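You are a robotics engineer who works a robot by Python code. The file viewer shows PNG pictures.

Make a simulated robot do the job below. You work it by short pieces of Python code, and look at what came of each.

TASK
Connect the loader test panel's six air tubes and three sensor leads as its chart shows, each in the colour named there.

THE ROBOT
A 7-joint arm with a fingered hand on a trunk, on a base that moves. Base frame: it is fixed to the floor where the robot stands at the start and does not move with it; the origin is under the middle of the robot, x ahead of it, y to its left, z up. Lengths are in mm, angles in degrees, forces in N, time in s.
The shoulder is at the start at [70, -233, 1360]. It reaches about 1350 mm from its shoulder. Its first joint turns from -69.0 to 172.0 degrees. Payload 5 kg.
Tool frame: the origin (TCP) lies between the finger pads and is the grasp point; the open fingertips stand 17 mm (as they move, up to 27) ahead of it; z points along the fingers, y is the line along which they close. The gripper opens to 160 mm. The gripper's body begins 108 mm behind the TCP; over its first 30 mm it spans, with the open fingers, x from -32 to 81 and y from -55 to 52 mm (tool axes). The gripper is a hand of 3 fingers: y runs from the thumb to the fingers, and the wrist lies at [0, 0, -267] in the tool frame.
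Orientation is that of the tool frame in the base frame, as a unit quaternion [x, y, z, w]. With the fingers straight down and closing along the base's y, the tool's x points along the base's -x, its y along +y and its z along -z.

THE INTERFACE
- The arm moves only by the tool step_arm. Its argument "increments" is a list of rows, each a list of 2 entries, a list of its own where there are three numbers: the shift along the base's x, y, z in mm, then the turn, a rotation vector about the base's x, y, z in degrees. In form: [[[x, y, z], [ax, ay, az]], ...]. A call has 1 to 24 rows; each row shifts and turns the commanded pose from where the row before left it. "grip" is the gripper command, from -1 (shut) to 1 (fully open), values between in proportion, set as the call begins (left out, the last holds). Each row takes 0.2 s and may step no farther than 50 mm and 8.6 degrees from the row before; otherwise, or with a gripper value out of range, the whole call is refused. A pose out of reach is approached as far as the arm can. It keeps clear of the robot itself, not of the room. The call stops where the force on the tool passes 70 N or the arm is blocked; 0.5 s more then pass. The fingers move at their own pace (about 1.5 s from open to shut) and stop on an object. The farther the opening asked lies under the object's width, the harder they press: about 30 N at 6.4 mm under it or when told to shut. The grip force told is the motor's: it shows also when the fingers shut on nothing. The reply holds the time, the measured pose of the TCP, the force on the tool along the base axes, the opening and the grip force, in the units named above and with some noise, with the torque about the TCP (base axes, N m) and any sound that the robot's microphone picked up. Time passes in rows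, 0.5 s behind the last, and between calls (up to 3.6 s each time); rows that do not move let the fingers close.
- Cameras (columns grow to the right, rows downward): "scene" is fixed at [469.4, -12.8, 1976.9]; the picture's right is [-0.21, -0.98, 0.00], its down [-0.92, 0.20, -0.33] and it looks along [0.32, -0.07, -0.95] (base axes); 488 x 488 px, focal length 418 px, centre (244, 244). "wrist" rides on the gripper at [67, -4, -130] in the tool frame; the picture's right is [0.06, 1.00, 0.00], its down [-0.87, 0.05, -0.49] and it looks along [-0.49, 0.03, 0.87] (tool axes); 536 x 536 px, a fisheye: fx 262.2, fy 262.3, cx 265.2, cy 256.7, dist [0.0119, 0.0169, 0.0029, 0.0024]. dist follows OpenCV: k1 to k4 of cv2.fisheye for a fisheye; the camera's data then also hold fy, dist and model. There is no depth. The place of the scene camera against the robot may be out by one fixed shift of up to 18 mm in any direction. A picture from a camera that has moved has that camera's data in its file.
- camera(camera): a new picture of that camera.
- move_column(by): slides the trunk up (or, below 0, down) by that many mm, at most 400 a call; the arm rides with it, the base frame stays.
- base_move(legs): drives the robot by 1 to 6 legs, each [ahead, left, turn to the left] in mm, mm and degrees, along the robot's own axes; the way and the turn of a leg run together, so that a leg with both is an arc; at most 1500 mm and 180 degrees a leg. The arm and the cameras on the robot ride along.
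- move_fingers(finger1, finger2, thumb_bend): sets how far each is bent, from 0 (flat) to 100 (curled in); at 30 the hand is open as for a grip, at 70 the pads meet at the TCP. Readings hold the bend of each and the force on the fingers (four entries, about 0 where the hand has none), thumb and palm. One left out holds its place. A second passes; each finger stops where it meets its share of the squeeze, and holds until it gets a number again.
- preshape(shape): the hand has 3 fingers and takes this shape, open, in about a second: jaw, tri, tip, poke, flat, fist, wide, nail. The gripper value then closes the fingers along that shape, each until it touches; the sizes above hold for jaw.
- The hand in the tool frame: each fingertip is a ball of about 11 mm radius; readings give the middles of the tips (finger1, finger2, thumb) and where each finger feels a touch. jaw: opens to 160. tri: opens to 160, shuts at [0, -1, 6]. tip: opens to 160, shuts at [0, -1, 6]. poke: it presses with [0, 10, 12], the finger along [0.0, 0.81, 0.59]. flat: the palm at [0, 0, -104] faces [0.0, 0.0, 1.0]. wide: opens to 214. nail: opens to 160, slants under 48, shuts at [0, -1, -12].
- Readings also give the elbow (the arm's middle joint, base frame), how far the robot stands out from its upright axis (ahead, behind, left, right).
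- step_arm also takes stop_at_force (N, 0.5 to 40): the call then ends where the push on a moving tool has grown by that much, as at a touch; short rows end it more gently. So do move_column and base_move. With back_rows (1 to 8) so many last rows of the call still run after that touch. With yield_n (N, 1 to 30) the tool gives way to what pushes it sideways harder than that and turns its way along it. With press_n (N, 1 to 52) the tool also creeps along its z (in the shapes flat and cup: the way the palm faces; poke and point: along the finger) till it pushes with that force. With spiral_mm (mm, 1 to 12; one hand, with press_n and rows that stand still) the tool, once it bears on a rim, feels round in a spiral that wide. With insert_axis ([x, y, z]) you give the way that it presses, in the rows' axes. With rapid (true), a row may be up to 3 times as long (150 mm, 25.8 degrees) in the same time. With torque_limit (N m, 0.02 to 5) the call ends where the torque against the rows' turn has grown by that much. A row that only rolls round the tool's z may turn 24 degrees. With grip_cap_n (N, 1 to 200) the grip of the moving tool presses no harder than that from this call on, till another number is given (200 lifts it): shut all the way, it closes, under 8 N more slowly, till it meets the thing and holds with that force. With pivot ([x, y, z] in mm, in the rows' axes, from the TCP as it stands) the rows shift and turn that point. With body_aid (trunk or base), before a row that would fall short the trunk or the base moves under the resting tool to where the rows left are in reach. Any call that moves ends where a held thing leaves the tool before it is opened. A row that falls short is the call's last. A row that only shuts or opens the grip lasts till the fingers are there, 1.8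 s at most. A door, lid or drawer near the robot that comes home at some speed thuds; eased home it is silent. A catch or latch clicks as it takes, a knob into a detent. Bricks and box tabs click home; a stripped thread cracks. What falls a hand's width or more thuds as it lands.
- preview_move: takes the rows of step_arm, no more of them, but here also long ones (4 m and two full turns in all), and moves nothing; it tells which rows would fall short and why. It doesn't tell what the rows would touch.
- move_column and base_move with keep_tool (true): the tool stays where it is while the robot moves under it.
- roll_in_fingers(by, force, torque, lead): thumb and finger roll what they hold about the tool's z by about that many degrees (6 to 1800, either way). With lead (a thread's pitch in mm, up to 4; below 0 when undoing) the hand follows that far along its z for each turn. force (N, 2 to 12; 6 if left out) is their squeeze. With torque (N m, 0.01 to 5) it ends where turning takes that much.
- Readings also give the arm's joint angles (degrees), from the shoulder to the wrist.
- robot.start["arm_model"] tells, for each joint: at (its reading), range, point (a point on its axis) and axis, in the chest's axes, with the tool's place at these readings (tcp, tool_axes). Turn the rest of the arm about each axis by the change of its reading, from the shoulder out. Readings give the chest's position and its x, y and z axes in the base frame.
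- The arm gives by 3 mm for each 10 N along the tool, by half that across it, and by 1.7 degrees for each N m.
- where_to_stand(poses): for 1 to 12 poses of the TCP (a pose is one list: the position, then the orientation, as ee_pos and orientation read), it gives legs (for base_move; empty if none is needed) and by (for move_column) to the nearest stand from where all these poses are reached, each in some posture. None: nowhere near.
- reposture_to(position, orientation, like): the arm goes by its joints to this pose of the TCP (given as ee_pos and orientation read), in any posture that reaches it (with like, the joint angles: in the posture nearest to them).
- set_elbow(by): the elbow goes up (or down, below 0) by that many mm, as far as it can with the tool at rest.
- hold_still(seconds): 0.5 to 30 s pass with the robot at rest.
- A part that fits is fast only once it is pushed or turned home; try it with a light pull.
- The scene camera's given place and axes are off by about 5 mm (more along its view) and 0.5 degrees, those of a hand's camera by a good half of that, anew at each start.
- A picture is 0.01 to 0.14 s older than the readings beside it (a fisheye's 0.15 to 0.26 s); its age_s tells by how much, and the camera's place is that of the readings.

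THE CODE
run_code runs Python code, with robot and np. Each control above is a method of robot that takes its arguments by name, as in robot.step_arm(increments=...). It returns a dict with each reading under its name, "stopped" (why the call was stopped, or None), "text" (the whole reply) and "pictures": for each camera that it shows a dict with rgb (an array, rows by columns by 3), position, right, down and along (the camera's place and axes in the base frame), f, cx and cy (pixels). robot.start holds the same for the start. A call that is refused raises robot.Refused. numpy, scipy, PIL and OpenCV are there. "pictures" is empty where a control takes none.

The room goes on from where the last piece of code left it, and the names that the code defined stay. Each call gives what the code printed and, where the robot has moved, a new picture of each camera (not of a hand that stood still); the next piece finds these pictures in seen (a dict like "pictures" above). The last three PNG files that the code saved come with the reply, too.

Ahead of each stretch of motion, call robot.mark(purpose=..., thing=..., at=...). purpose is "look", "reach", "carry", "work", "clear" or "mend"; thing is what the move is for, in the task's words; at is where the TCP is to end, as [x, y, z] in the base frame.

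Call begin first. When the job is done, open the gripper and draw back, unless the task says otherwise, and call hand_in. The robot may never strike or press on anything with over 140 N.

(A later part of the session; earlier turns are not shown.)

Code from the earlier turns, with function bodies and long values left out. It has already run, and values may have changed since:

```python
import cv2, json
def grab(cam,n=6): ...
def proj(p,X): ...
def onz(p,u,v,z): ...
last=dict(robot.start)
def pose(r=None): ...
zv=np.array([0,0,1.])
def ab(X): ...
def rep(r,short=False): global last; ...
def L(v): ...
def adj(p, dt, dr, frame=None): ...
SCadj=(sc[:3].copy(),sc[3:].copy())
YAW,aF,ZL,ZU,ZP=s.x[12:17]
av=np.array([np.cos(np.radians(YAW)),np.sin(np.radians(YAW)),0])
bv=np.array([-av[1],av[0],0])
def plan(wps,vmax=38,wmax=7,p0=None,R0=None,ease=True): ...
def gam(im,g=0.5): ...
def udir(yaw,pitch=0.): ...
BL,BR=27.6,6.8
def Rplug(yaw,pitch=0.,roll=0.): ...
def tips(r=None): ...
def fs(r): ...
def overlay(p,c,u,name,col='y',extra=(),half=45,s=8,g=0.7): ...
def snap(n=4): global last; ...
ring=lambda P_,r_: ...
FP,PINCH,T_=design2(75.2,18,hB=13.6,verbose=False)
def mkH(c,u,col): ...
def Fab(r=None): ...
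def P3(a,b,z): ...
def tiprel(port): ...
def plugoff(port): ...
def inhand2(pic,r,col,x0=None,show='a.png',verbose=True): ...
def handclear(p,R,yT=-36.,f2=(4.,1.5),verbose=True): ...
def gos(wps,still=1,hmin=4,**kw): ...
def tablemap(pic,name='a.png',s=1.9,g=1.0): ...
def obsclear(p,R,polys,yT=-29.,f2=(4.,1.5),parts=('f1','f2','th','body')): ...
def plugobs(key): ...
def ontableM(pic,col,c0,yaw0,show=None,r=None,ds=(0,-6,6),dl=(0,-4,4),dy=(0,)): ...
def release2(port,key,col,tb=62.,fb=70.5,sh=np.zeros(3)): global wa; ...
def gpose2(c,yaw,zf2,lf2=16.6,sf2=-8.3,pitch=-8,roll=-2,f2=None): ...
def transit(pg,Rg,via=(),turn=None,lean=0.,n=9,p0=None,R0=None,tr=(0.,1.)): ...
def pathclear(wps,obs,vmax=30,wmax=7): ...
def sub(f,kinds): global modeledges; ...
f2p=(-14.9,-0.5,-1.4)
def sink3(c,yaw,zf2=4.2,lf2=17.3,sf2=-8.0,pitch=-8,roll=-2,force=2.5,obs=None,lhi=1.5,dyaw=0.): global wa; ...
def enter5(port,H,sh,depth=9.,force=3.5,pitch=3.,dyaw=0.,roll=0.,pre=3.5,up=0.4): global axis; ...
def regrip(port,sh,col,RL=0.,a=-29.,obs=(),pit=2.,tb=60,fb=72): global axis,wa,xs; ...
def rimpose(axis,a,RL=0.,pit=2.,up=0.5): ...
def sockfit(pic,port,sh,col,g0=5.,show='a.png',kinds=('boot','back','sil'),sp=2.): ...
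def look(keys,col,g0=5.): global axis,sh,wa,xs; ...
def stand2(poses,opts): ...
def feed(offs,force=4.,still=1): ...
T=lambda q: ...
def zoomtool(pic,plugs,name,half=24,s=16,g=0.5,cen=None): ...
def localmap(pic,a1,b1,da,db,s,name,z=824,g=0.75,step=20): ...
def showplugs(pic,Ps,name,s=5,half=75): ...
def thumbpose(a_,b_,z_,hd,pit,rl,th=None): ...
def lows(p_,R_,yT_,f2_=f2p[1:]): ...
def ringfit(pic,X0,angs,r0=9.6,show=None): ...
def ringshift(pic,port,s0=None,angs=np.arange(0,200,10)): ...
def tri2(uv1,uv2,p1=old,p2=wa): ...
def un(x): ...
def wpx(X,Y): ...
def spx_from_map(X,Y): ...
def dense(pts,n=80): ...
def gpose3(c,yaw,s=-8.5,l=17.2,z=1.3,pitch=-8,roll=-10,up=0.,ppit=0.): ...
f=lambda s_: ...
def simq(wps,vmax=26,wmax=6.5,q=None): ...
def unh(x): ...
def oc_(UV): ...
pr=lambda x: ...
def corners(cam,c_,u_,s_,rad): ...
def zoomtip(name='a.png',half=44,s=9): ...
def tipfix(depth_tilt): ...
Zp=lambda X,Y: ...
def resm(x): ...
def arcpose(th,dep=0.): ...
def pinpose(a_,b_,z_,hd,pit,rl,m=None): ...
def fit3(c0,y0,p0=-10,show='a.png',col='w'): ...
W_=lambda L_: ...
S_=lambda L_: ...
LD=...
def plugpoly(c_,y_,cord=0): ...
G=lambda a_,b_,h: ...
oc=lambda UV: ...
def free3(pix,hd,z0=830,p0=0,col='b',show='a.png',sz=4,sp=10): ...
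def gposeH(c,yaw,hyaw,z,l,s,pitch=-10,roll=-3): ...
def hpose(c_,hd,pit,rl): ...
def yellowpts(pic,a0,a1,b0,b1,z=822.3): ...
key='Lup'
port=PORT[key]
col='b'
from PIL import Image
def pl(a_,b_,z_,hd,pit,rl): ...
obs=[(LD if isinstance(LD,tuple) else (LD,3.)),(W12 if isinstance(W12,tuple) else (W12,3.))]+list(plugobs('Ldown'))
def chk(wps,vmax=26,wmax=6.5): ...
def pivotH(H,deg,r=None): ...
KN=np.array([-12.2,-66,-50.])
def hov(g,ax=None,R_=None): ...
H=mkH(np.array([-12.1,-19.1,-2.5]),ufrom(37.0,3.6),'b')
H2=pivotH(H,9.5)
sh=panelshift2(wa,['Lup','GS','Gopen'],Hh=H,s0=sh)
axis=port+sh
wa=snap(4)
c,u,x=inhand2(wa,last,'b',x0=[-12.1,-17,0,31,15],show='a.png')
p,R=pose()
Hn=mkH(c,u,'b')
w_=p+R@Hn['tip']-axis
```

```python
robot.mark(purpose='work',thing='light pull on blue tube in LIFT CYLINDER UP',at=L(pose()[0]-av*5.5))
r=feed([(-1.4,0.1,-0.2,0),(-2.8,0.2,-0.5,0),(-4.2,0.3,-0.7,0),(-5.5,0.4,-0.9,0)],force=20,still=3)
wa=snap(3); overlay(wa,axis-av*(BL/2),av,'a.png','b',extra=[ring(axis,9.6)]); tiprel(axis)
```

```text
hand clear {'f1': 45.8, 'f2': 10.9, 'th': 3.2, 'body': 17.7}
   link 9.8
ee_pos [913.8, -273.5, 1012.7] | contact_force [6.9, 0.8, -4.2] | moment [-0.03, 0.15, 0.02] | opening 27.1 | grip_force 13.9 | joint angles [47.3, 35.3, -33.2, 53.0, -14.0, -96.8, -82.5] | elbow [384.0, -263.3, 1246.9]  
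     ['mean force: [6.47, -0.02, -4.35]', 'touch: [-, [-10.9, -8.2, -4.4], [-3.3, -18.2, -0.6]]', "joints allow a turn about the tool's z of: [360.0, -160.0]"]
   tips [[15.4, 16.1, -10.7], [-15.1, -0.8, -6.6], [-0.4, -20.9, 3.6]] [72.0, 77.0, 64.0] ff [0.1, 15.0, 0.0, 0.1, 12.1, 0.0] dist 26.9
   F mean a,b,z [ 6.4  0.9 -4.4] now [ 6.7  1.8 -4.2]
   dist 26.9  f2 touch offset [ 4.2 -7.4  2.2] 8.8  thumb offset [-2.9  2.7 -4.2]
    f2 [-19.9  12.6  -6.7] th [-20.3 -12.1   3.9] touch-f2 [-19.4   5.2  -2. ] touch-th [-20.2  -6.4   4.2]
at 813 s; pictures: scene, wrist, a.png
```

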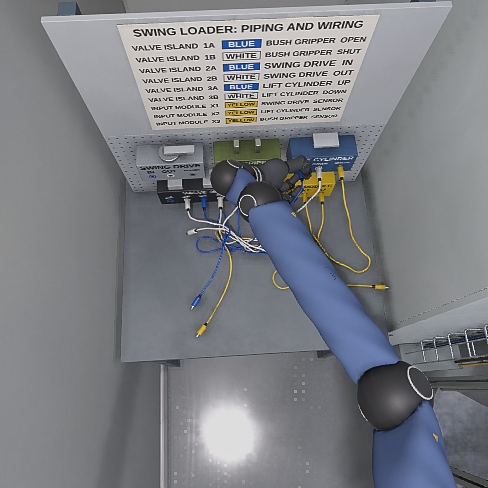

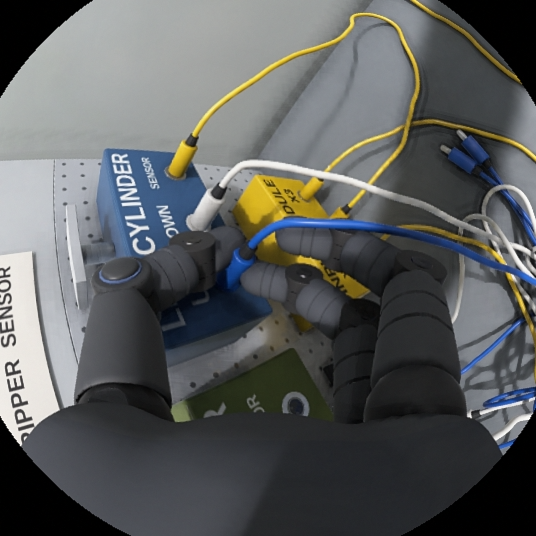

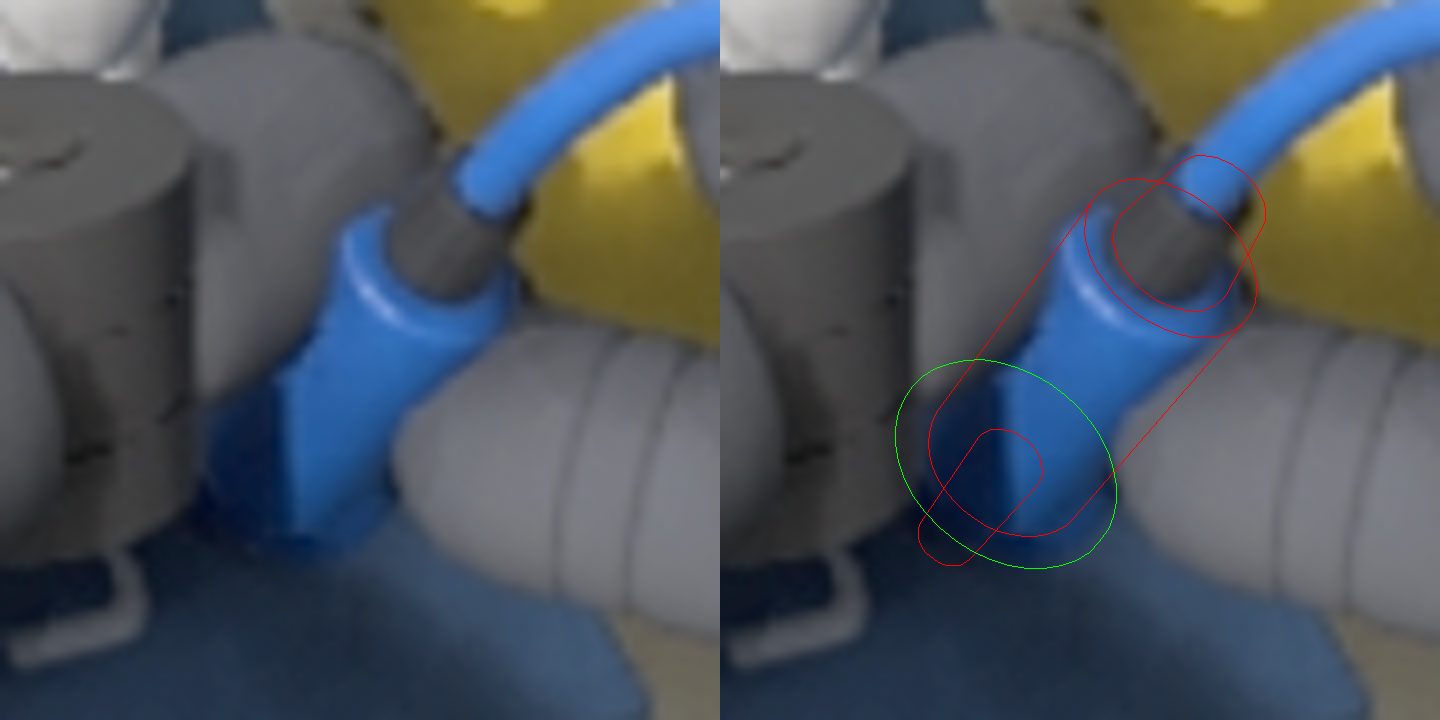

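```python
p,R=pose()
for yT in (-29,-33,-36): print(yT,obsclear(p,R,obs,yT,(4.,1.5)),handclear(p,R,yT,(4.,1.5),False))
release2(port,key,col,61,71.5,sh)
```

```text
-29 [21.9, 103.4, 7.6, 13.8] -1.5
-33 [22.9, 103.4, 7.0, 14.4] -2.5
-36 [23.4, 103.4, 7.1, 15.4] -3.2
ee_pos [911.4, -274.0, 1014.4] | contact_force [0.6, 0.0, -0.2] | moment [-0.01, 0.0, -0.06] | opening 35.4 | grip_force 0.0 | joint angles [47.2, 35.3, -33.3, 53.1, -13.8, -96.8, -82.3] | elbow [380.6, -264.1, 1250.7]  
     ['mean force: [1.94, 0.07, -1.25]']
   tips [[15.2, 16.4, -9.2], [-14.8, 8.7, 5.5], [0.0, -29.3, 4.4]] [72.0, 71.0, 61.0] ff [0.1, 0.0, 0.0, 0.1, 0.0, 0.0] dist 40.8
   F mean a,b,z [ 1.9  0.4 -1.2] now [ 0.6  0.1 -0.2]
    f2 [-20.8   9.2 -20.6] th [-16.5 -16.7  10.6]
at 814 s; pictures: scene, wrist, b.png
```

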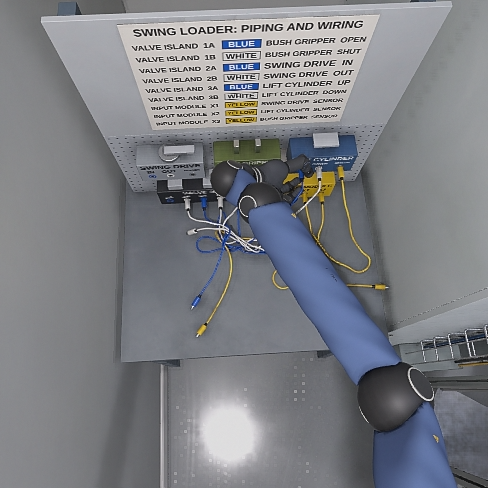

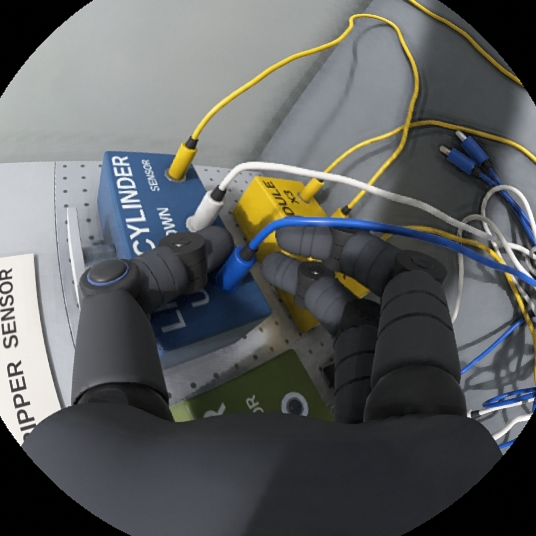

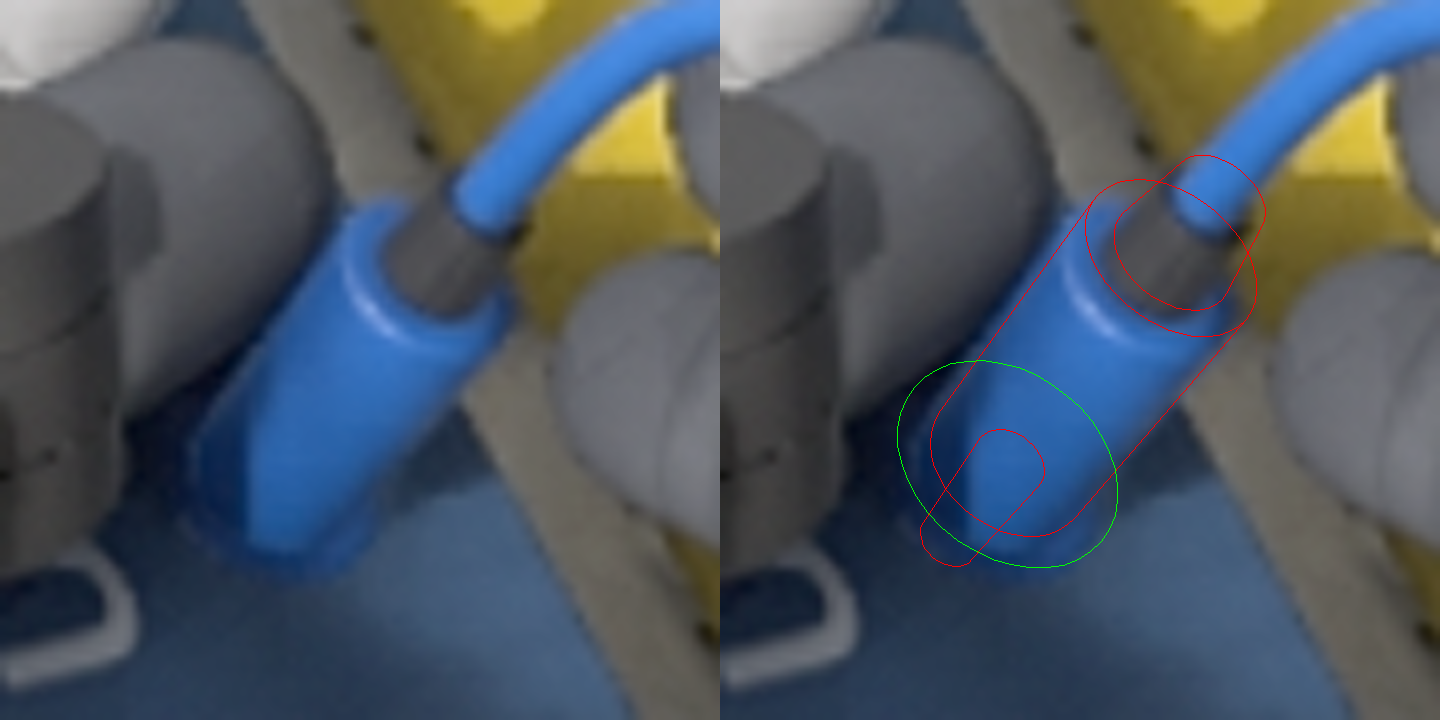

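```python
p,R=pose()
own=list(plugobs('Lup'))
wps=[(p+bv*5+zv*5.5-av*1.5,R),(p+bv*16+zv*14-av*2.5,R),(p+bv*32+zv*30-av*6,R),(p+bv*38+zv*55-av*25,R)]
rows,X,Q=plan(wps,14,5)
for x_ in X: print(obsclear(x_,R,own,-29.3,(8.7,5.5)),end=' ')
r=gos(wps,still=0,vmax=16,wmax=5,hmin=-3); fs(r); Fab(r)
wa=snap(3); Image.fromarray(gam(wa['rgb'],0.7)).resize((1072,1072),Image.LANCZOS).save('c.png')
sc=adj(grab('scene',3),*SCadj); tablemap(sc,'b.png')
```

```text
[0.7, 6.7] [0.3, 5.7] [2.6, 7.4] [10.2, 14.2] [18.7, 21.7] [25.4, 28.2] [33.1, 34.7] [39.5, 39.7] [42.7, 42.2] sim end q [  47.   35.  -31.   60.  -15. -104.  -83.] min margin 11 min clear 39 rows 7
   hand clear start -1 min 0 end 28
ee_pos [892.1, -234.1, 1070.1] | contact_force [0.6, 0.2, -0.1] | moment [-0.01, 0.02, -0.03] | opening 36.4 | grip_force 0.1 | joint angles [46.1, 35.0, -30.0, 61.8, -15.2, -105.2, -82.8] | elbow [375.4, -265.8, 1241.7]  
     ["joints allow a turn about the tool's z of: [340.0, -150.0]"]
   tips [[14.8, 16.9, -9.3], [-14.8, 8.7, 5.5], [-0.5, -30.5, 4.7]] [71.0, 71.0, 61.0] ff [0.0, 0.1, 0.1, 0.0, 0.0, 0.0] dist 41.7
   F mean a,b,z [ 0.6  0.3 -0.1] now [ 0.6  0.3 -0.1]
at 816 s; pictures: scene, wrist, c.png, b.png
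```

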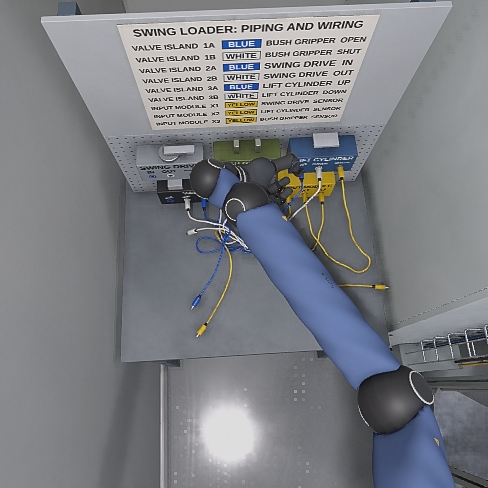

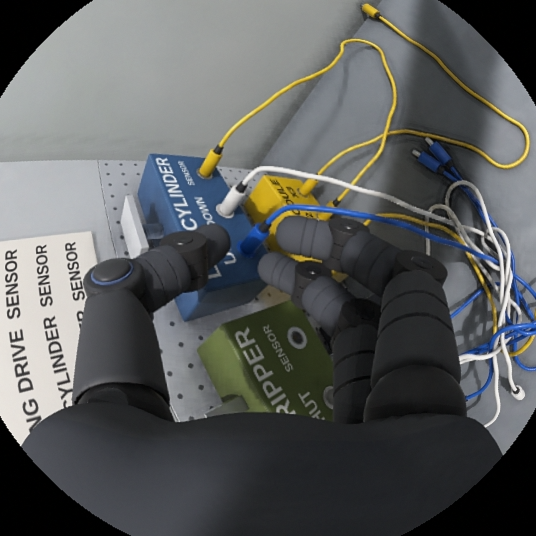

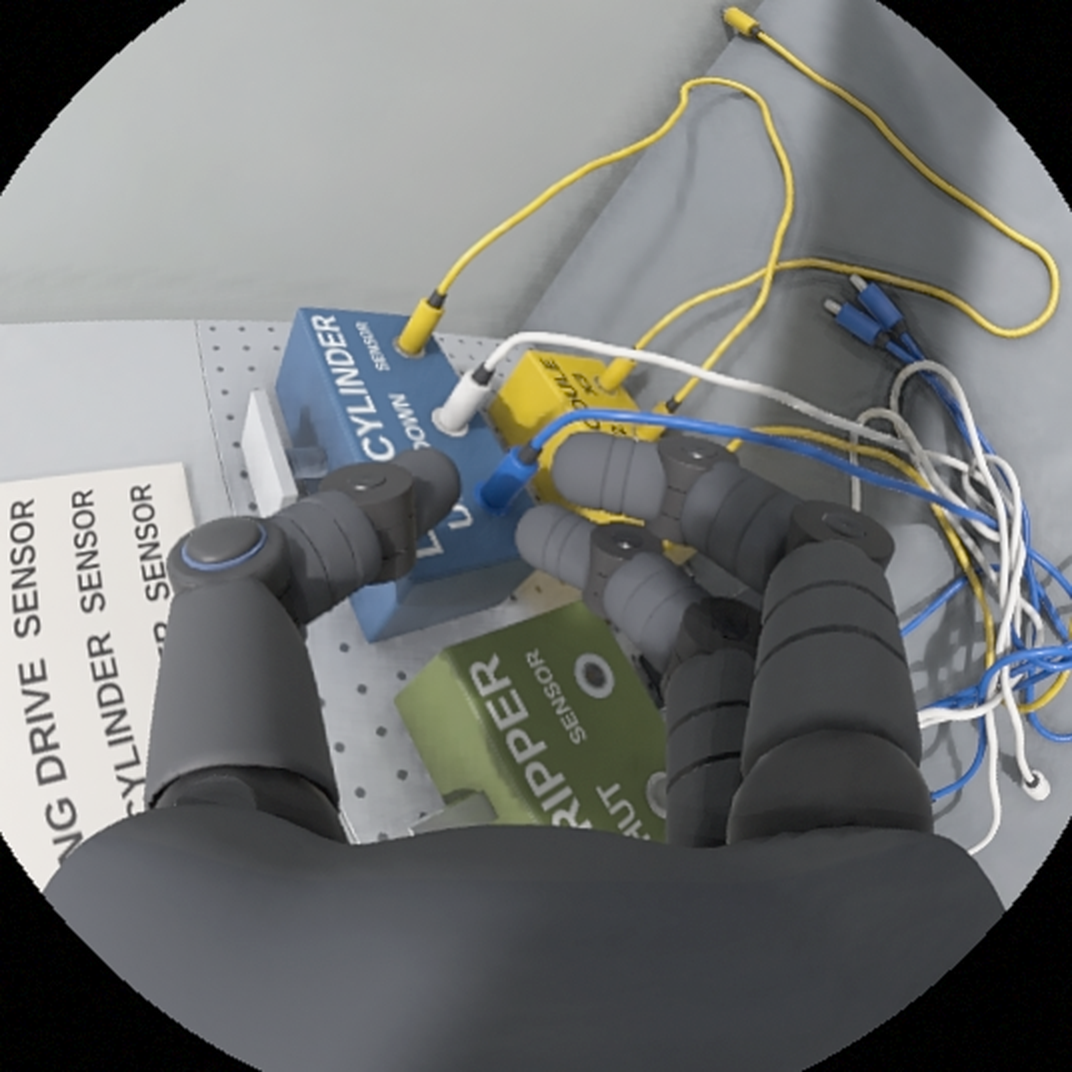

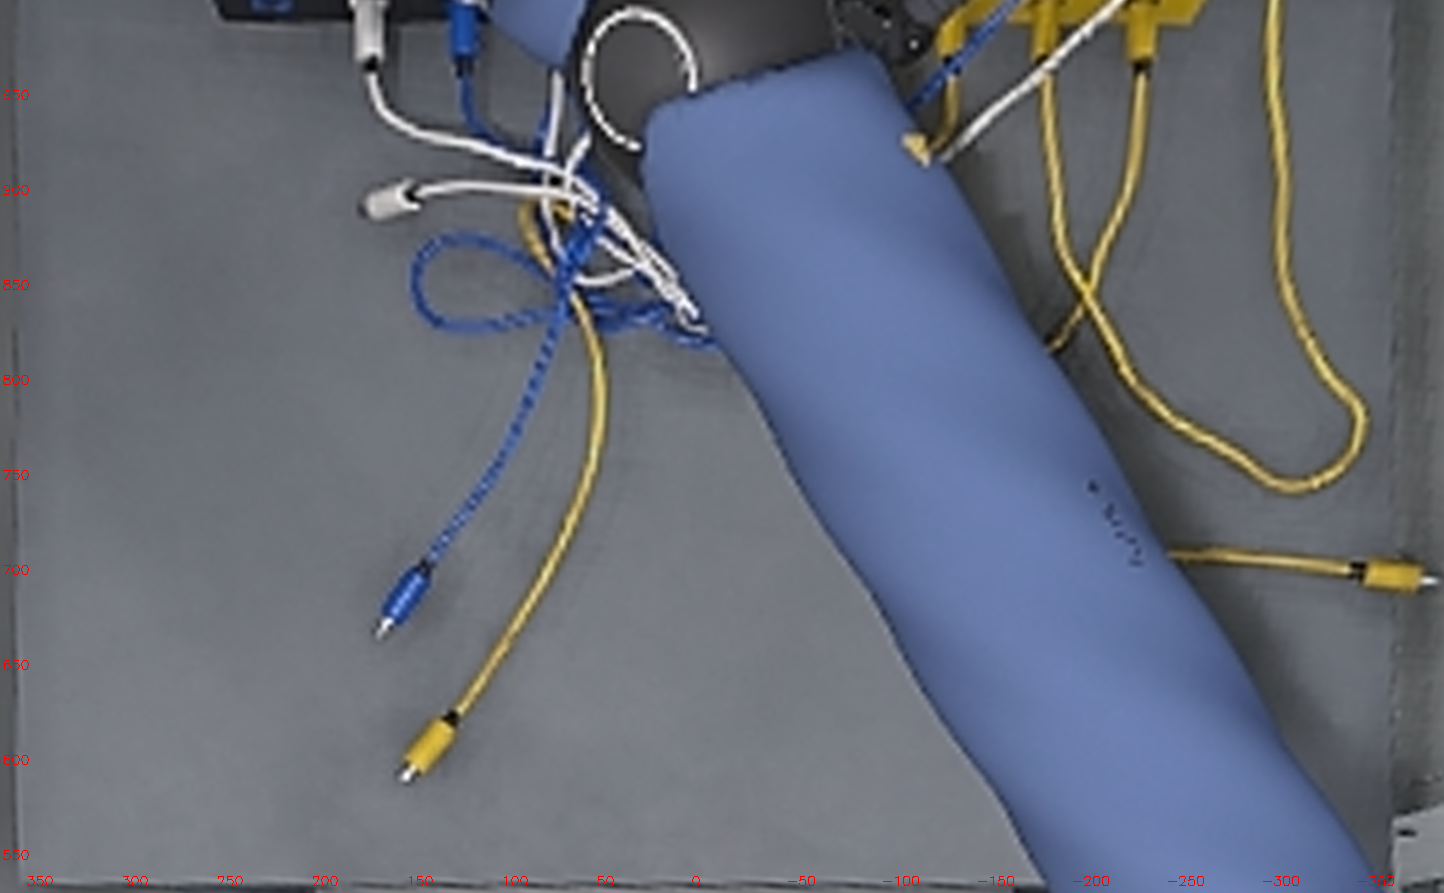

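```python
wa=snap(5); waL=wa
localmap(wa,900,-20,230,230,5,'a.png',z=826,g=0.6,step=20)
im=gam(wa['rgb'],0.7)[120:380,330:536]; Image.fromarray(cv2.resize(im,None,fx=5,fy=5,interpolation=cv2.INTER_CUBIC)).save('b.png')
```

```text
at 816 s; pictures: a.png, b.png
```

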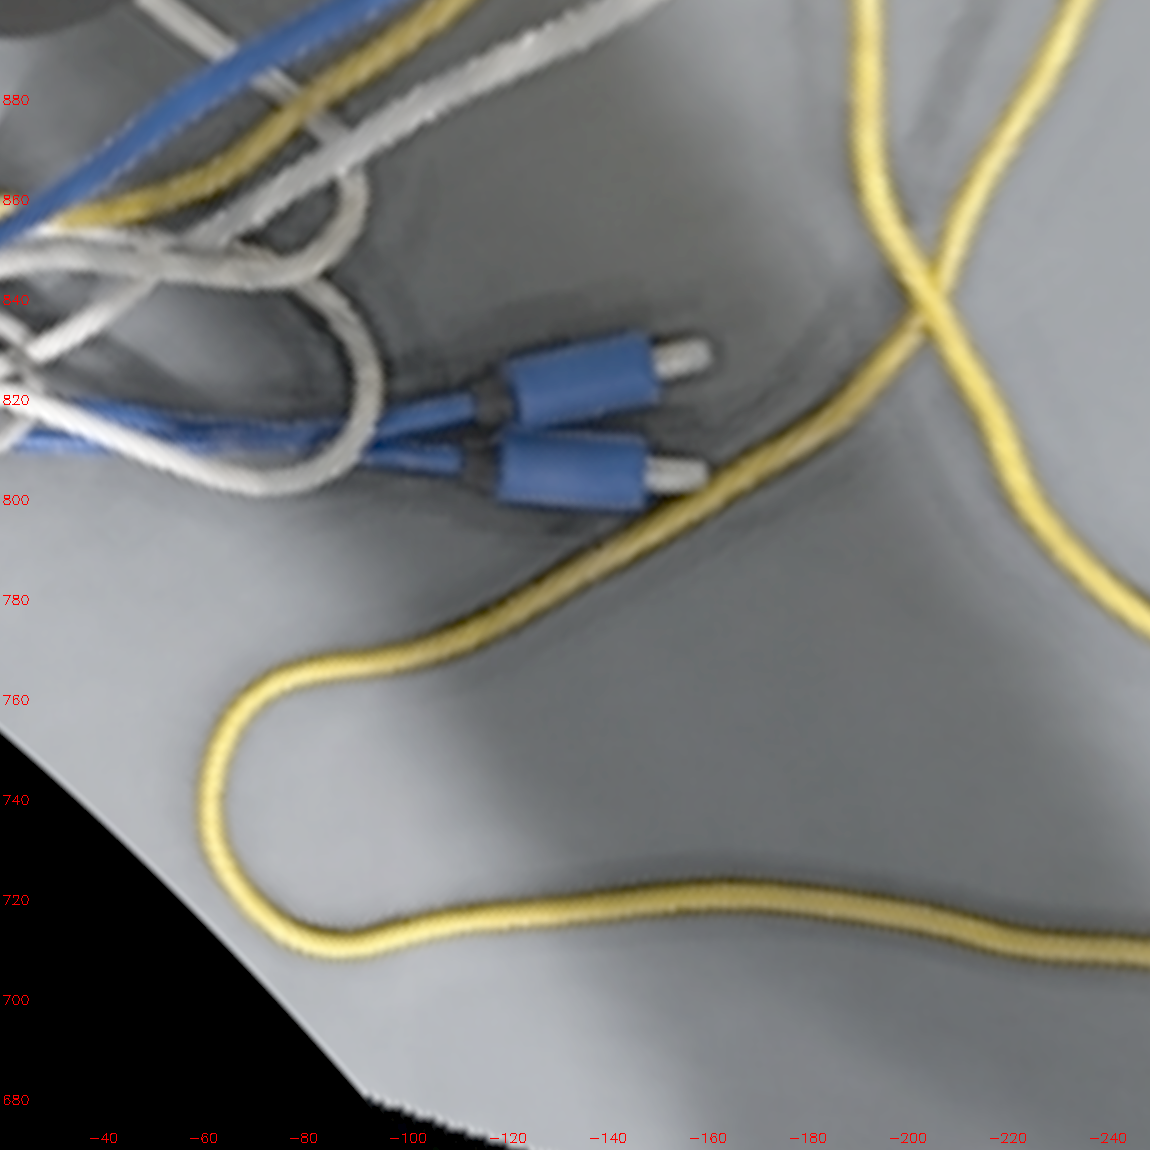

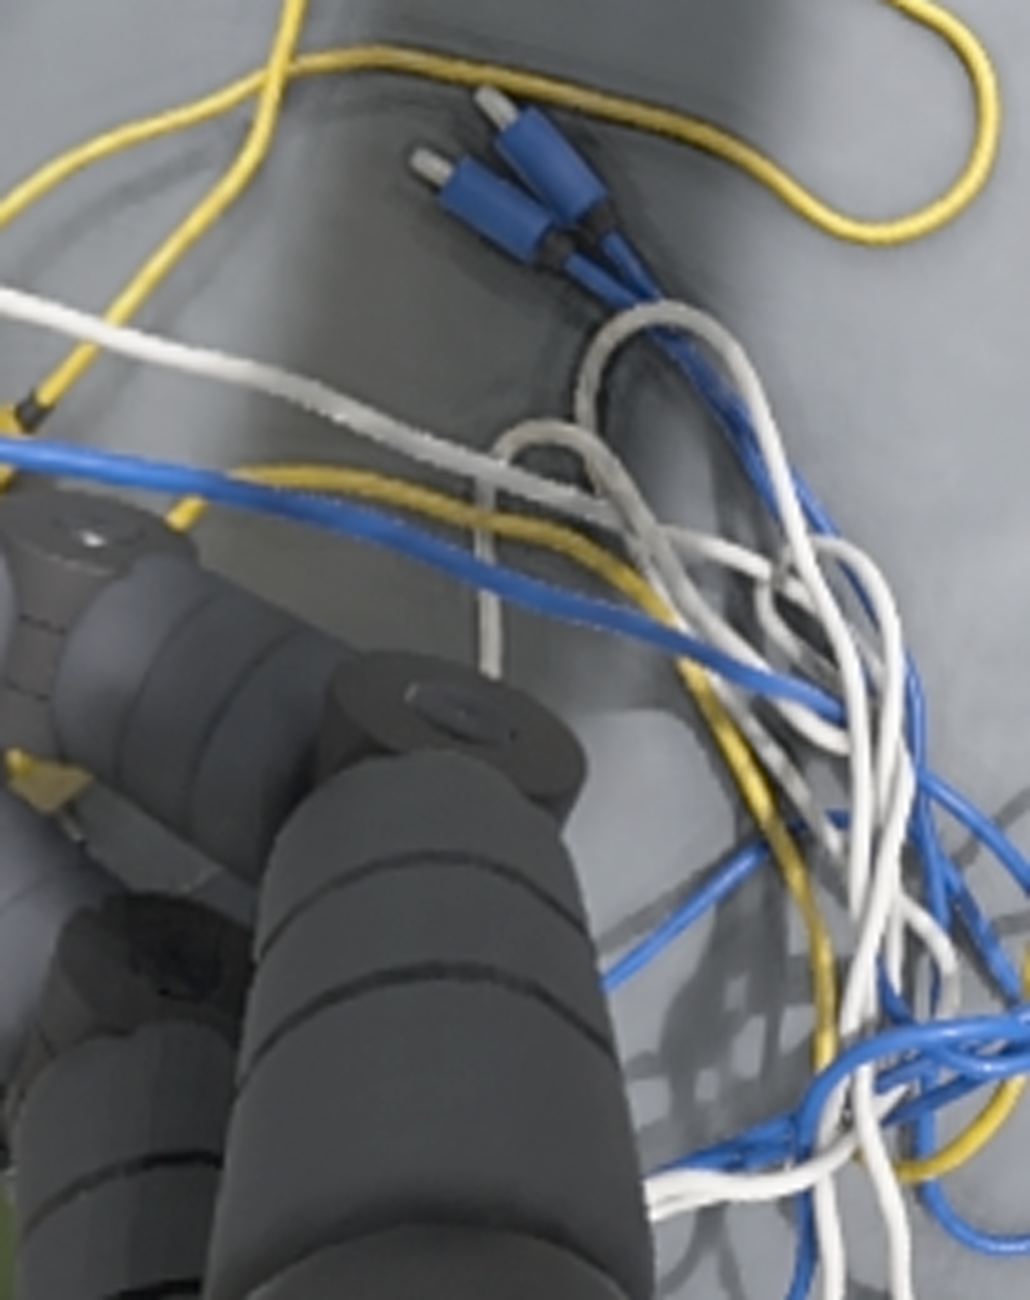

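```python
def PL(pts): return [P3(*q_) for q_ in pts]
def abz(X_): return np.round([*ab(np.array(X_)),X_[2]],1)
print('cam',abz(waL['position']))
# hanging tubes: pixel tracks in this picture, heights from a hanging profile
for nm,tr in (('LU',[((272,218),1023),((295,207),1018),((345,212),1000),((390,218),975),((440,239),935),((497,261),875)]),('LD',[((247,180),1023),((265,169),1018),((310,177),1000),((350,186),972),((400,203),925),((450,222),870)])):
    print(nm,[abz(onz(waL,*uv,z_)) for uv,z_ in tr])
print(type(LD),LD)
# white loop behind the boots: two views
for z_ in (826,835,845,860): print(z_,abz(onz(waL,463,181,z_)),abz(onz(sc,*proj(sc,P3(828,-97,824)),z_)))
```

```text
cam [ 822.5  -43.8 1171.9]
LU [array([ 933.5, -137.2, 1023. ]), array([ 913.4, -130.5, 1018. ]), array([ 891.4, -106. , 1000. ]), array([874.2, -85.7, 975. ]), array([859.5, -51.1, 935. ]), array([832.5,   1.5, 875. ])]
LD [array([ 933.4, -181.6, 1023. ]), array([ 915.1, -175.9, 1018. ]), array([ 896.1, -147.8, 1000. ]), array([ 884.3, -129.2,  972. ]), array([ 870.2, -100.5,  925. ]), array([849.5, -60.3, 870. ])]
<class 'numpy.ndarray'> [[ 900.72 -320.58 1023.  ]
 [ 866.06 -295.23 1014.  ]
 [ 843.79 -254.52  985.  ]
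 [ 836.76 -220.12  935.  ]
 [ 830.03 -183.73  890.  ]
 [ 822.3  -147.21  870.  ]]
826 [808.5 -89.3 826. ] [827.4 -96.7 826. ]
835 [808.9 -88.1 835. ] [824.4 -95.6 835. ]
845 [809.3 -86.8 845. ] [821.2 -94.3 845. ]
860 [809.9 -84.8 860. ] [816.3 -92.4 860. ]
at 816 s; pictures: none, as the robot has not moved
```

```python
LU=np.array(PL([(936,-138,1023),(913,-130,1018),(891,-106,1000),(874,-86,975),(859,-51,935),(833,1,875)]))
LD=np.array(PL([(936,-184,1023),(915,-176,1018),(894,-148,1000),(880,-128,972),(866,-98,925),(849,-60,870),(830,-25,865)]))
WL=np.array(PL([(845,-78,830),(836,-88,835),(822,-92,840),(808,-85,846),(804,-68,853),(812,-40,868),(822,-15,880)]))
X1c=np.array(PL([(937,-123,874),(915,-114,858),(880,-80,845),(857,-40,840)]))
def barrel(a_,b_,hd,z_=826.8): c_=P3(a_,b_,z_); u_=udir(YAW+hd); return ([c_-u_*10,c_+u_*10],7.0),([c_+u_*13,c_+u_*24.5],3.0)
B1=barrel(824.5,-135,-79); B2=barrel(806,-133,-93)
OB=[(LD,3.),(LU,3.),(WL,3.),(X1c,2.3),*B1]
def f2pose(a_,b_,z_,hd,pit,rl,f2_=f2p):
    R_=Rplug(YAW+hd+1,pit,rl)@FP.T; return P3(a_,b_,z_)-R_@np.array(f2_),R_
for hd in (-95,-105,-115):
  for pit in (-18,-24,-30):
    pp_,RR_=f2pose(817,-166,832,hd,pit,0)
    print(hd,pit,obsclear(pp_,RR_,OB,-45,f2p[1:]),obsclear(pp_,RR_,list(B1),-45,f2p[1:],parts=('f1',)),lows(pp_,RR_,-45.),handclear(pp_,RR_,-45,f2p[1:],False))
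print('pick')
for (a_,b_,hd) in ((775,-125,-115),(768,-122,-120),(760,-118,-125),(750,-112,-130)):
    pp_,RR_=gpose2(P3(a_,b_,827),YAW+hd,4.3,17.3,-8,-9,-2,f2p)
    print(a_,b_,hd,obsclear(pp_,RR_,OB,-36,f2p[1:]),lows(pp_,RR_,-36.))
```

```text
-95 -18 [-4.2, 20.9, 19.4, 11.6, -2.7, -1.7] [-2.7, 9.0] {'f1': 10.5, 'f2': 0.8, 'th': 3.6} 52.0
-95 -24 [6.2, 33.2, 22.3, 17.0, 0.7, -1.3] [0.7, 10.7] {'f1': 14.0, 'f2': 0.1, 'th': 1.7} 53.9
-95 -30 [13.7, 48.3, 25.7, 22.7, 4.1, -0.9] [4.1, 12.5] {'f1': 17.3, 'f2': -0.6, 'th': -0.1} 55.8
-105 -18 [2.1, 22.8, 26.7, 11.1, -3.3, -1.4] [-3.3, 7.1] {'f1': 10.5, 'f2': 0.8, 'th': 3.6} 50.7
-105 -24 [12.8, 34.7, 28.5, 16.5, 0.2, -1.0] [0.2, 9.0] {'f1': 14.0, 'f2': 0.1, 'th': 1.7} 57.3
-105 -30 [20.1, 44.4, 30.5, 22.4, 3.5, -0.6] [3.5, 11.0] {'f1': 17.3, 'f2': -0.6, 'th': -0.1} 63.9
-115 -18 [10.0, 17.0, 31.1, 13.5, -1.9, -0.9] [-1.9, 6.1] {'f1': 10.5, 'f2': 0.8, 'th': 3.6} 51.0
-115 -24 [20.9, 27.4, 32.1, 18.6, 1.1, -0.5] [1.1, 8.1] {'f1': 14.0, 'f2': 0.1, 'th': 1.7} 62.2
-115 -30 [27.5, 39.2, 33.7, 24.6, 4.1, -0.0] [4.1, 10.2] {'f1': 17.3, 'f2': -0.6, 'th': -0.1} 72.4
pick
775 -125 -115 [-13.1, 0.1, -13.0, -3.1, -2.4, 15.9] {'f1': 3.7, 'f2': 1.3, 'th': 4.3}
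768 -122 -120 [-14.8, 7.5, -12.0, 2.6, -0.1, 16.9] {'f1': 3.7, 'f2': 1.3, 'th': 4.3}
760 -118 -125 [-8.5, 13.8, -11.2, 9.6, 2.9, 18.2] {'f1': 3.7, 'f2': 1.3, 'th': 4.3}
750 -112 -130 [0.1, 17.5, -11.3, 17.9, 7.0, 20.8] {'f1': 3.7, 'f2': 1.3, 'th': 4.3}
at 816 s; pictures: none, as the robot has not moved
```

```python
for rl in (0,-3,-5):
    pp_,RR_=f2pose(819,-164,832.3,-105,-22,rl); print(rl,obsclear(pp_,RR_,OB,-58,f2p[1:]),lows(pp_,RR_,-58.))
pg,Rg=f2pose(812,-176,862,-105,-22,-3)
p,R=pose(); print(abz(p),abz(pg))
via=[P3(840,-120,1075),P3(770,-170,1000),P3(785,-180,910)]
def chk2(wps,obs,vmax=38,wmax=7,yT=None,f2_=None,ev=2):
    qs,rows=simq(wps,vmax,wmax); rows,X,Q=plan(wps,vmax,wmax)
    yT=last['fingertips'][2][1] if yT is None else yT; f2_=tuple(last['fingertips'][1][1:]) if f2_ is None else f2_
    for i,(x_,q_,j_) in enumerate(zip(X,Q,qs)):
        if i%ev and i<len(X)-1: continue
        R_=q_.as_matrix(); print(i,abz(x_).round(),'q',j_.round(),'hc',handclear(x_,R_,yT,f2_,False),obsclear(x_,R_,obs,yT,f2_))
wps=transit(pg,Rg,via=via,lean=10,n=10,tr=(0.05,0.85))
LSc=np.array(PL([(936,-241,1024),(905,-245,1010),(860,-265,940),(800,-310,850)]))
chk2(wps,[(LD,3.),(LU,3.),(WL,3.),(LSc,2.3)])
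```

```text
0 [8.6, 29.0, 26.6, 12.3, -0.3, -2.6] {'f1': 13.1, 'f2': 0.6, 'th': 4.5}
-3 [6.3, 23.8, 26.3, 10.0, -0.4, -2.9] {'f1': 13.1, 'f2': 0.8, 'th': 7.5}
-5 [0.3, 19.5, 26.1, 8.6, -0.4, -3.1] {'f1': 13.1, 'f2': 0.9, 'th': 9.4}
[ 916.4  -99.8 1069.8] [ 807.8 -161.7  863.3]
0 [ 916. -100. 1070.] q [  46.   35.  -30.   60.  -15. -104.  -83.] hc 30.3 [72.4, 41.2, 159.6, 121.4]
2 [ 877. -108. 1074.] q [  39.   36.  -21.   71.  -12. -107.  -81.] hc 73.1 [65.7, 44.9, 163.7, 121.7]
4 [ 853. -115. 1075.] q [  34.   34.  -13.   78.   -6. -108.  -78.] hc 96.9 [68.5, 54.4, 171.4, 121.7]
6 [ 830. -124. 1072.] q [  30.   33.   -6.   83.   -1. -108.  -75.] hc 118.2 [72.3, 67.1, 179.4, 120.6]
8 [ 807. -137. 1062.] q [  26.   30.    1.   86.    4. -109.  -71.] hc 139.6 [77.4, 78.7, 181.6, 122.6]
10 [ 786. -152. 1040.] q [  23.   27.    7.   88.    9. -109.  -69.] hc 151.5 [84.7, 84.9, 175.6, 126.2]
12 [ 773. -165. 1015.] q [  22.   25.   13.   87.   14. -110.  -65.] hc 152.8 [82.6, 83.1, 163.9, 118.9]
14 [ 771. -172.  990.] q [  24.   23.   16.   83.   18. -111.  -62.] hc 144.3 [68.8, 69.6, 149.5, 109.2]
16 [ 774. -177.  963.] q [  27.   22.   19.   76.   21. -112.  -57.] hc 130.7 [44.9, 51.8, 129.1, 96.7]
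18 [ 779. -180.  936.] q [  30.   22.   21.   67.   25. -113.  -52.] hc 118.9 [24.9, 42.0, 108.1, 79.0]
20 [ 791. -177.  894.] q [  36.   22.   23.   53.   28. -110.  -47.] hc 72.6 [18.3, 48.7, 74.9, 47.8]
22 [ 808. -162.  863.] q [  40.   22.   24.   44.   27. -104.  -47.] hc 48.1 [6.0, 39.2, 46.4, 26.7]
at 816 s; pictures: none, as the robot has not moved
```

```python
pg,Rg=f2pose(812,-174,858,-105,-22,-1)
wps=transit(pg,Rg,via=via,lean=10,n=10,tr=(0.05,0.85))
robot.mark(purpose='reach',thing='blue tube for 1A: part its plug from the other',at=L(pg))
r=gos(wps,still=0,vmax=38,wmax=7); Fab(r)
r=rep(robot.move_fingers(thumb_bend=50,finger2=75)); fs(r)
wa=snap(4); localmap(wa,880,-60,170,170,6,'a.png',z=826,g=0.6,step=10)
c1,y1=ontableM(wa,'b',P3(824.5,-135,827),YAW-79,r=last); c2,y2=ontableM(wa,'b',P3(806,-133,827),YAW-93,r=last)
```

```text
sim end q [  39.   21.   25.   46.   28. -103.  -47.] min margin 4 min clear 51 rows 22
   hand clear start 30 min 48 end 56
ee_pos [777.1, -275.7, 860.0] | contact_force [-0.3, 0.5, -0.1] | moment [0.0, -0.03, -0.01] | opening 36.4 | grip_force 0.1 | joint angles [38.1, 21.0, 24.5, 48.0, 27.4, -104.3, -45.9] | elbow [329.0, -185.0, 1157.6]  
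     ["joints allow a turn about the tool's z of: [270.0, -220.0]"]
   F mean a,b,z [-0.4  0.5 -0.1] now [-0.4  0.5 -0.1]
ee_pos [777.1, -275.9, 859.9] | contact_force [0.0, 0.6, 0.0] | moment [0.01, 0.03, -0.01] | opening 56.6 | grip_force 0.1 | joint angles [38.0, 20.9, 24.5, 48.2, 27.5, -104.3, -46.0] | elbow [326.0, -184.1, 1157.2]  
     ['mean force: [-0.09, 0.15, -0.14]']
   tips [[14.8, 16.9, -9.3], [-15.0, -0.7, -0.6], [0.2, -52.9, 4.5]] [71.0, 75.0, 50.0] ff [0.0, 0.0, 0.0, 0.1, 0.1, 0.0] dist 54.6
ontableM a,b 823.3 -135.4 heading -77.8 pitch 1.3 {'boot': 17, 'front': 0, 'back': 6, 'sil': 15} rms 0.34
ontableM a,b 806.4 -133.4 heading -95.1 pitch 0.0 {'boot': 17, 'front': 17, 'back': 6, 'sil': 24} rms 0.58
at 822 s; pictures: scene, wrist, a.png
```

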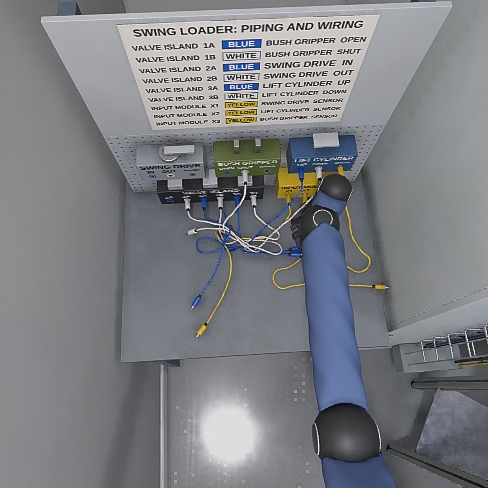

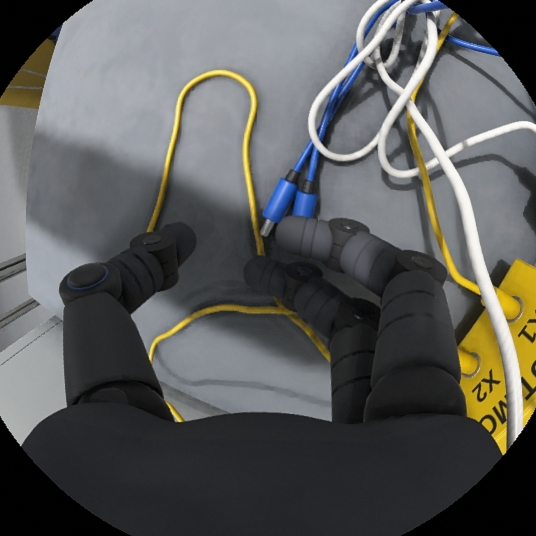

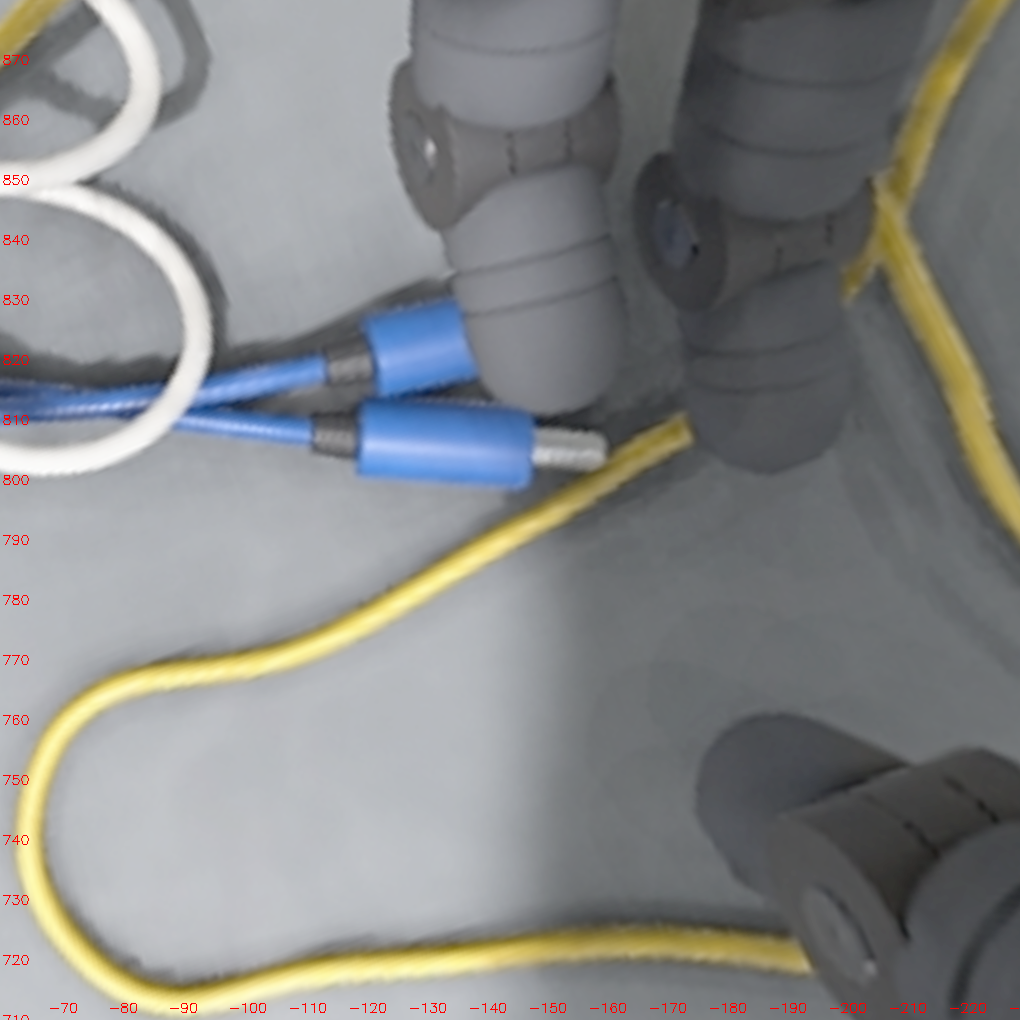

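```python
B1=barrel(823.5,-135.4,-78); OB=[(LD,3.),(LU,3.),(WL,3.),(X1c,2.3),*B1]
wps=[f2pose(817,-166,842,-105,-22,-1),f2pose(817,-163,832.8,-105,-22,-1),f2pose(809,-156,832.5,-106,-22,-1),f2pose(799,-148,832.5,-108,-22,-1),f2pose(789,-141,832.5,-111,-21,-1)]
chk2(wps,OB,5,3,ev=2); print(lows(*wps[2],-53.))
robot.mark(purpose='work',thing='part the blue plug for 1A from the other one',at=L(wps[-1][0]))
r=gos(wps,still=1,vmax=5,wmax=3,stop_at_force=5); fs(r); Fab(r)
wa=snap(3); localmap(wa,880,-60,170,170,6,'a.png',z=826,g=0.6,step=10); print([abz(t) for t in tips()])
```

```text
0 [ 810. -159.  858.] q [  39.   21.   25.   46.   27. -103.  -46.] hc 54.8 [6.4, 38.6, 42.5, 34.8, 24.1, 23.0]
2 [ 812. -156.  852.] q [  39.   21.   25.   45.   27. -102.  -46.] hc 52.5 [5.3, 34.0, 37.2, 28.2, 18.2, 16.2]
4 [ 813. -152.  844.] q [  40.   21.   25.   43.   27. -100.  -46.] hc 51.0 [5.6, 30.2, 30.8, 20.3, 10.2, 7.5]
6 [ 813. -149.  835.] q [ 40.  21.  26.  42.  26. -99. -46.] hc 50.8 [8.2, 29.2, 25.9, 13.3, 0.7, -1.8]
8 [ 808. -144.  834.] q [  39.   20.   26.   43.   27. -100.  -45.] hc 56.0 [5.2, 30.9, 19.5, 13.6, -1.3, -1.1]
10 [ 801. -138.  834.] q [  38.   19.   25.   45.   28. -101.  -45.] hc 64.0 [3.0, 34.6, 12.3, 15.8, -1.7, 1.9]
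12 [ 794. -132.  834.] q [  37.   19.   25.   47.   30. -102.  -44.] hc 71.6 [3.3, 38.0, 6.2, 18.0, 0.4, 5.3]
14 [ 788. -127.  833.] q [  36.   18.   24.   49.   31. -102.  -42.] hc 78.0 [4.6, 37.9, 1.7, 19.8, 2.8, 9.2]
15 [ 786. -126.  833.] q [  36.   18.   24.   49.   31. -102.  -42.] hc 79.3 [4.8, 37.8, 1.0, 20.2, 3.3, 10.2]
{'f1': 13.3, 'f2': 0.9, 'th': 4.9}
sim end q [  36.   18.   24.   49.   31. -102.  -42.] min margin 12 min clear 46 rows 15
   hand clear start 55 min 51 end 79
ee_pos [758.5, -241.0, 834.4] | contact_force [1.0, -0.7, 1.5] | moment [0.0, -0.05, 0.01] | opening 56.4 | grip_force 0.7 | joint angles [35.3, 18.2, 23.1, 51.6, 31.3, -103.8, -41.2] | elbow [305.2, -166.6, 1134.3]  
     ['touch: [-, [-8.4, 27.2, -4.6], -]', "joints allow a turn about the tool's z of: [270.0, -230.0]"]
   tips [[15.0, 16.0, -10.2], [-15.6, 0.5, -1.6], [0.2, -52.9, 4.5]] [72.0, 75.0, 50.0] ff [0.1, 1.1, 0.0, 0.0, 0.1, 0.0] dist 56.0
   F mean a,b,z [ 1.1 -0.5  1.5] now [ 1.1 -0.5  1.5]
[array([ 800.6, -110.1,  843.7]), array([ 789.6, -142.1,  833.3]), array([ 734.1, -137.1,  839. ])]
at 826 s; pictures: scene, wrist, a.png
```

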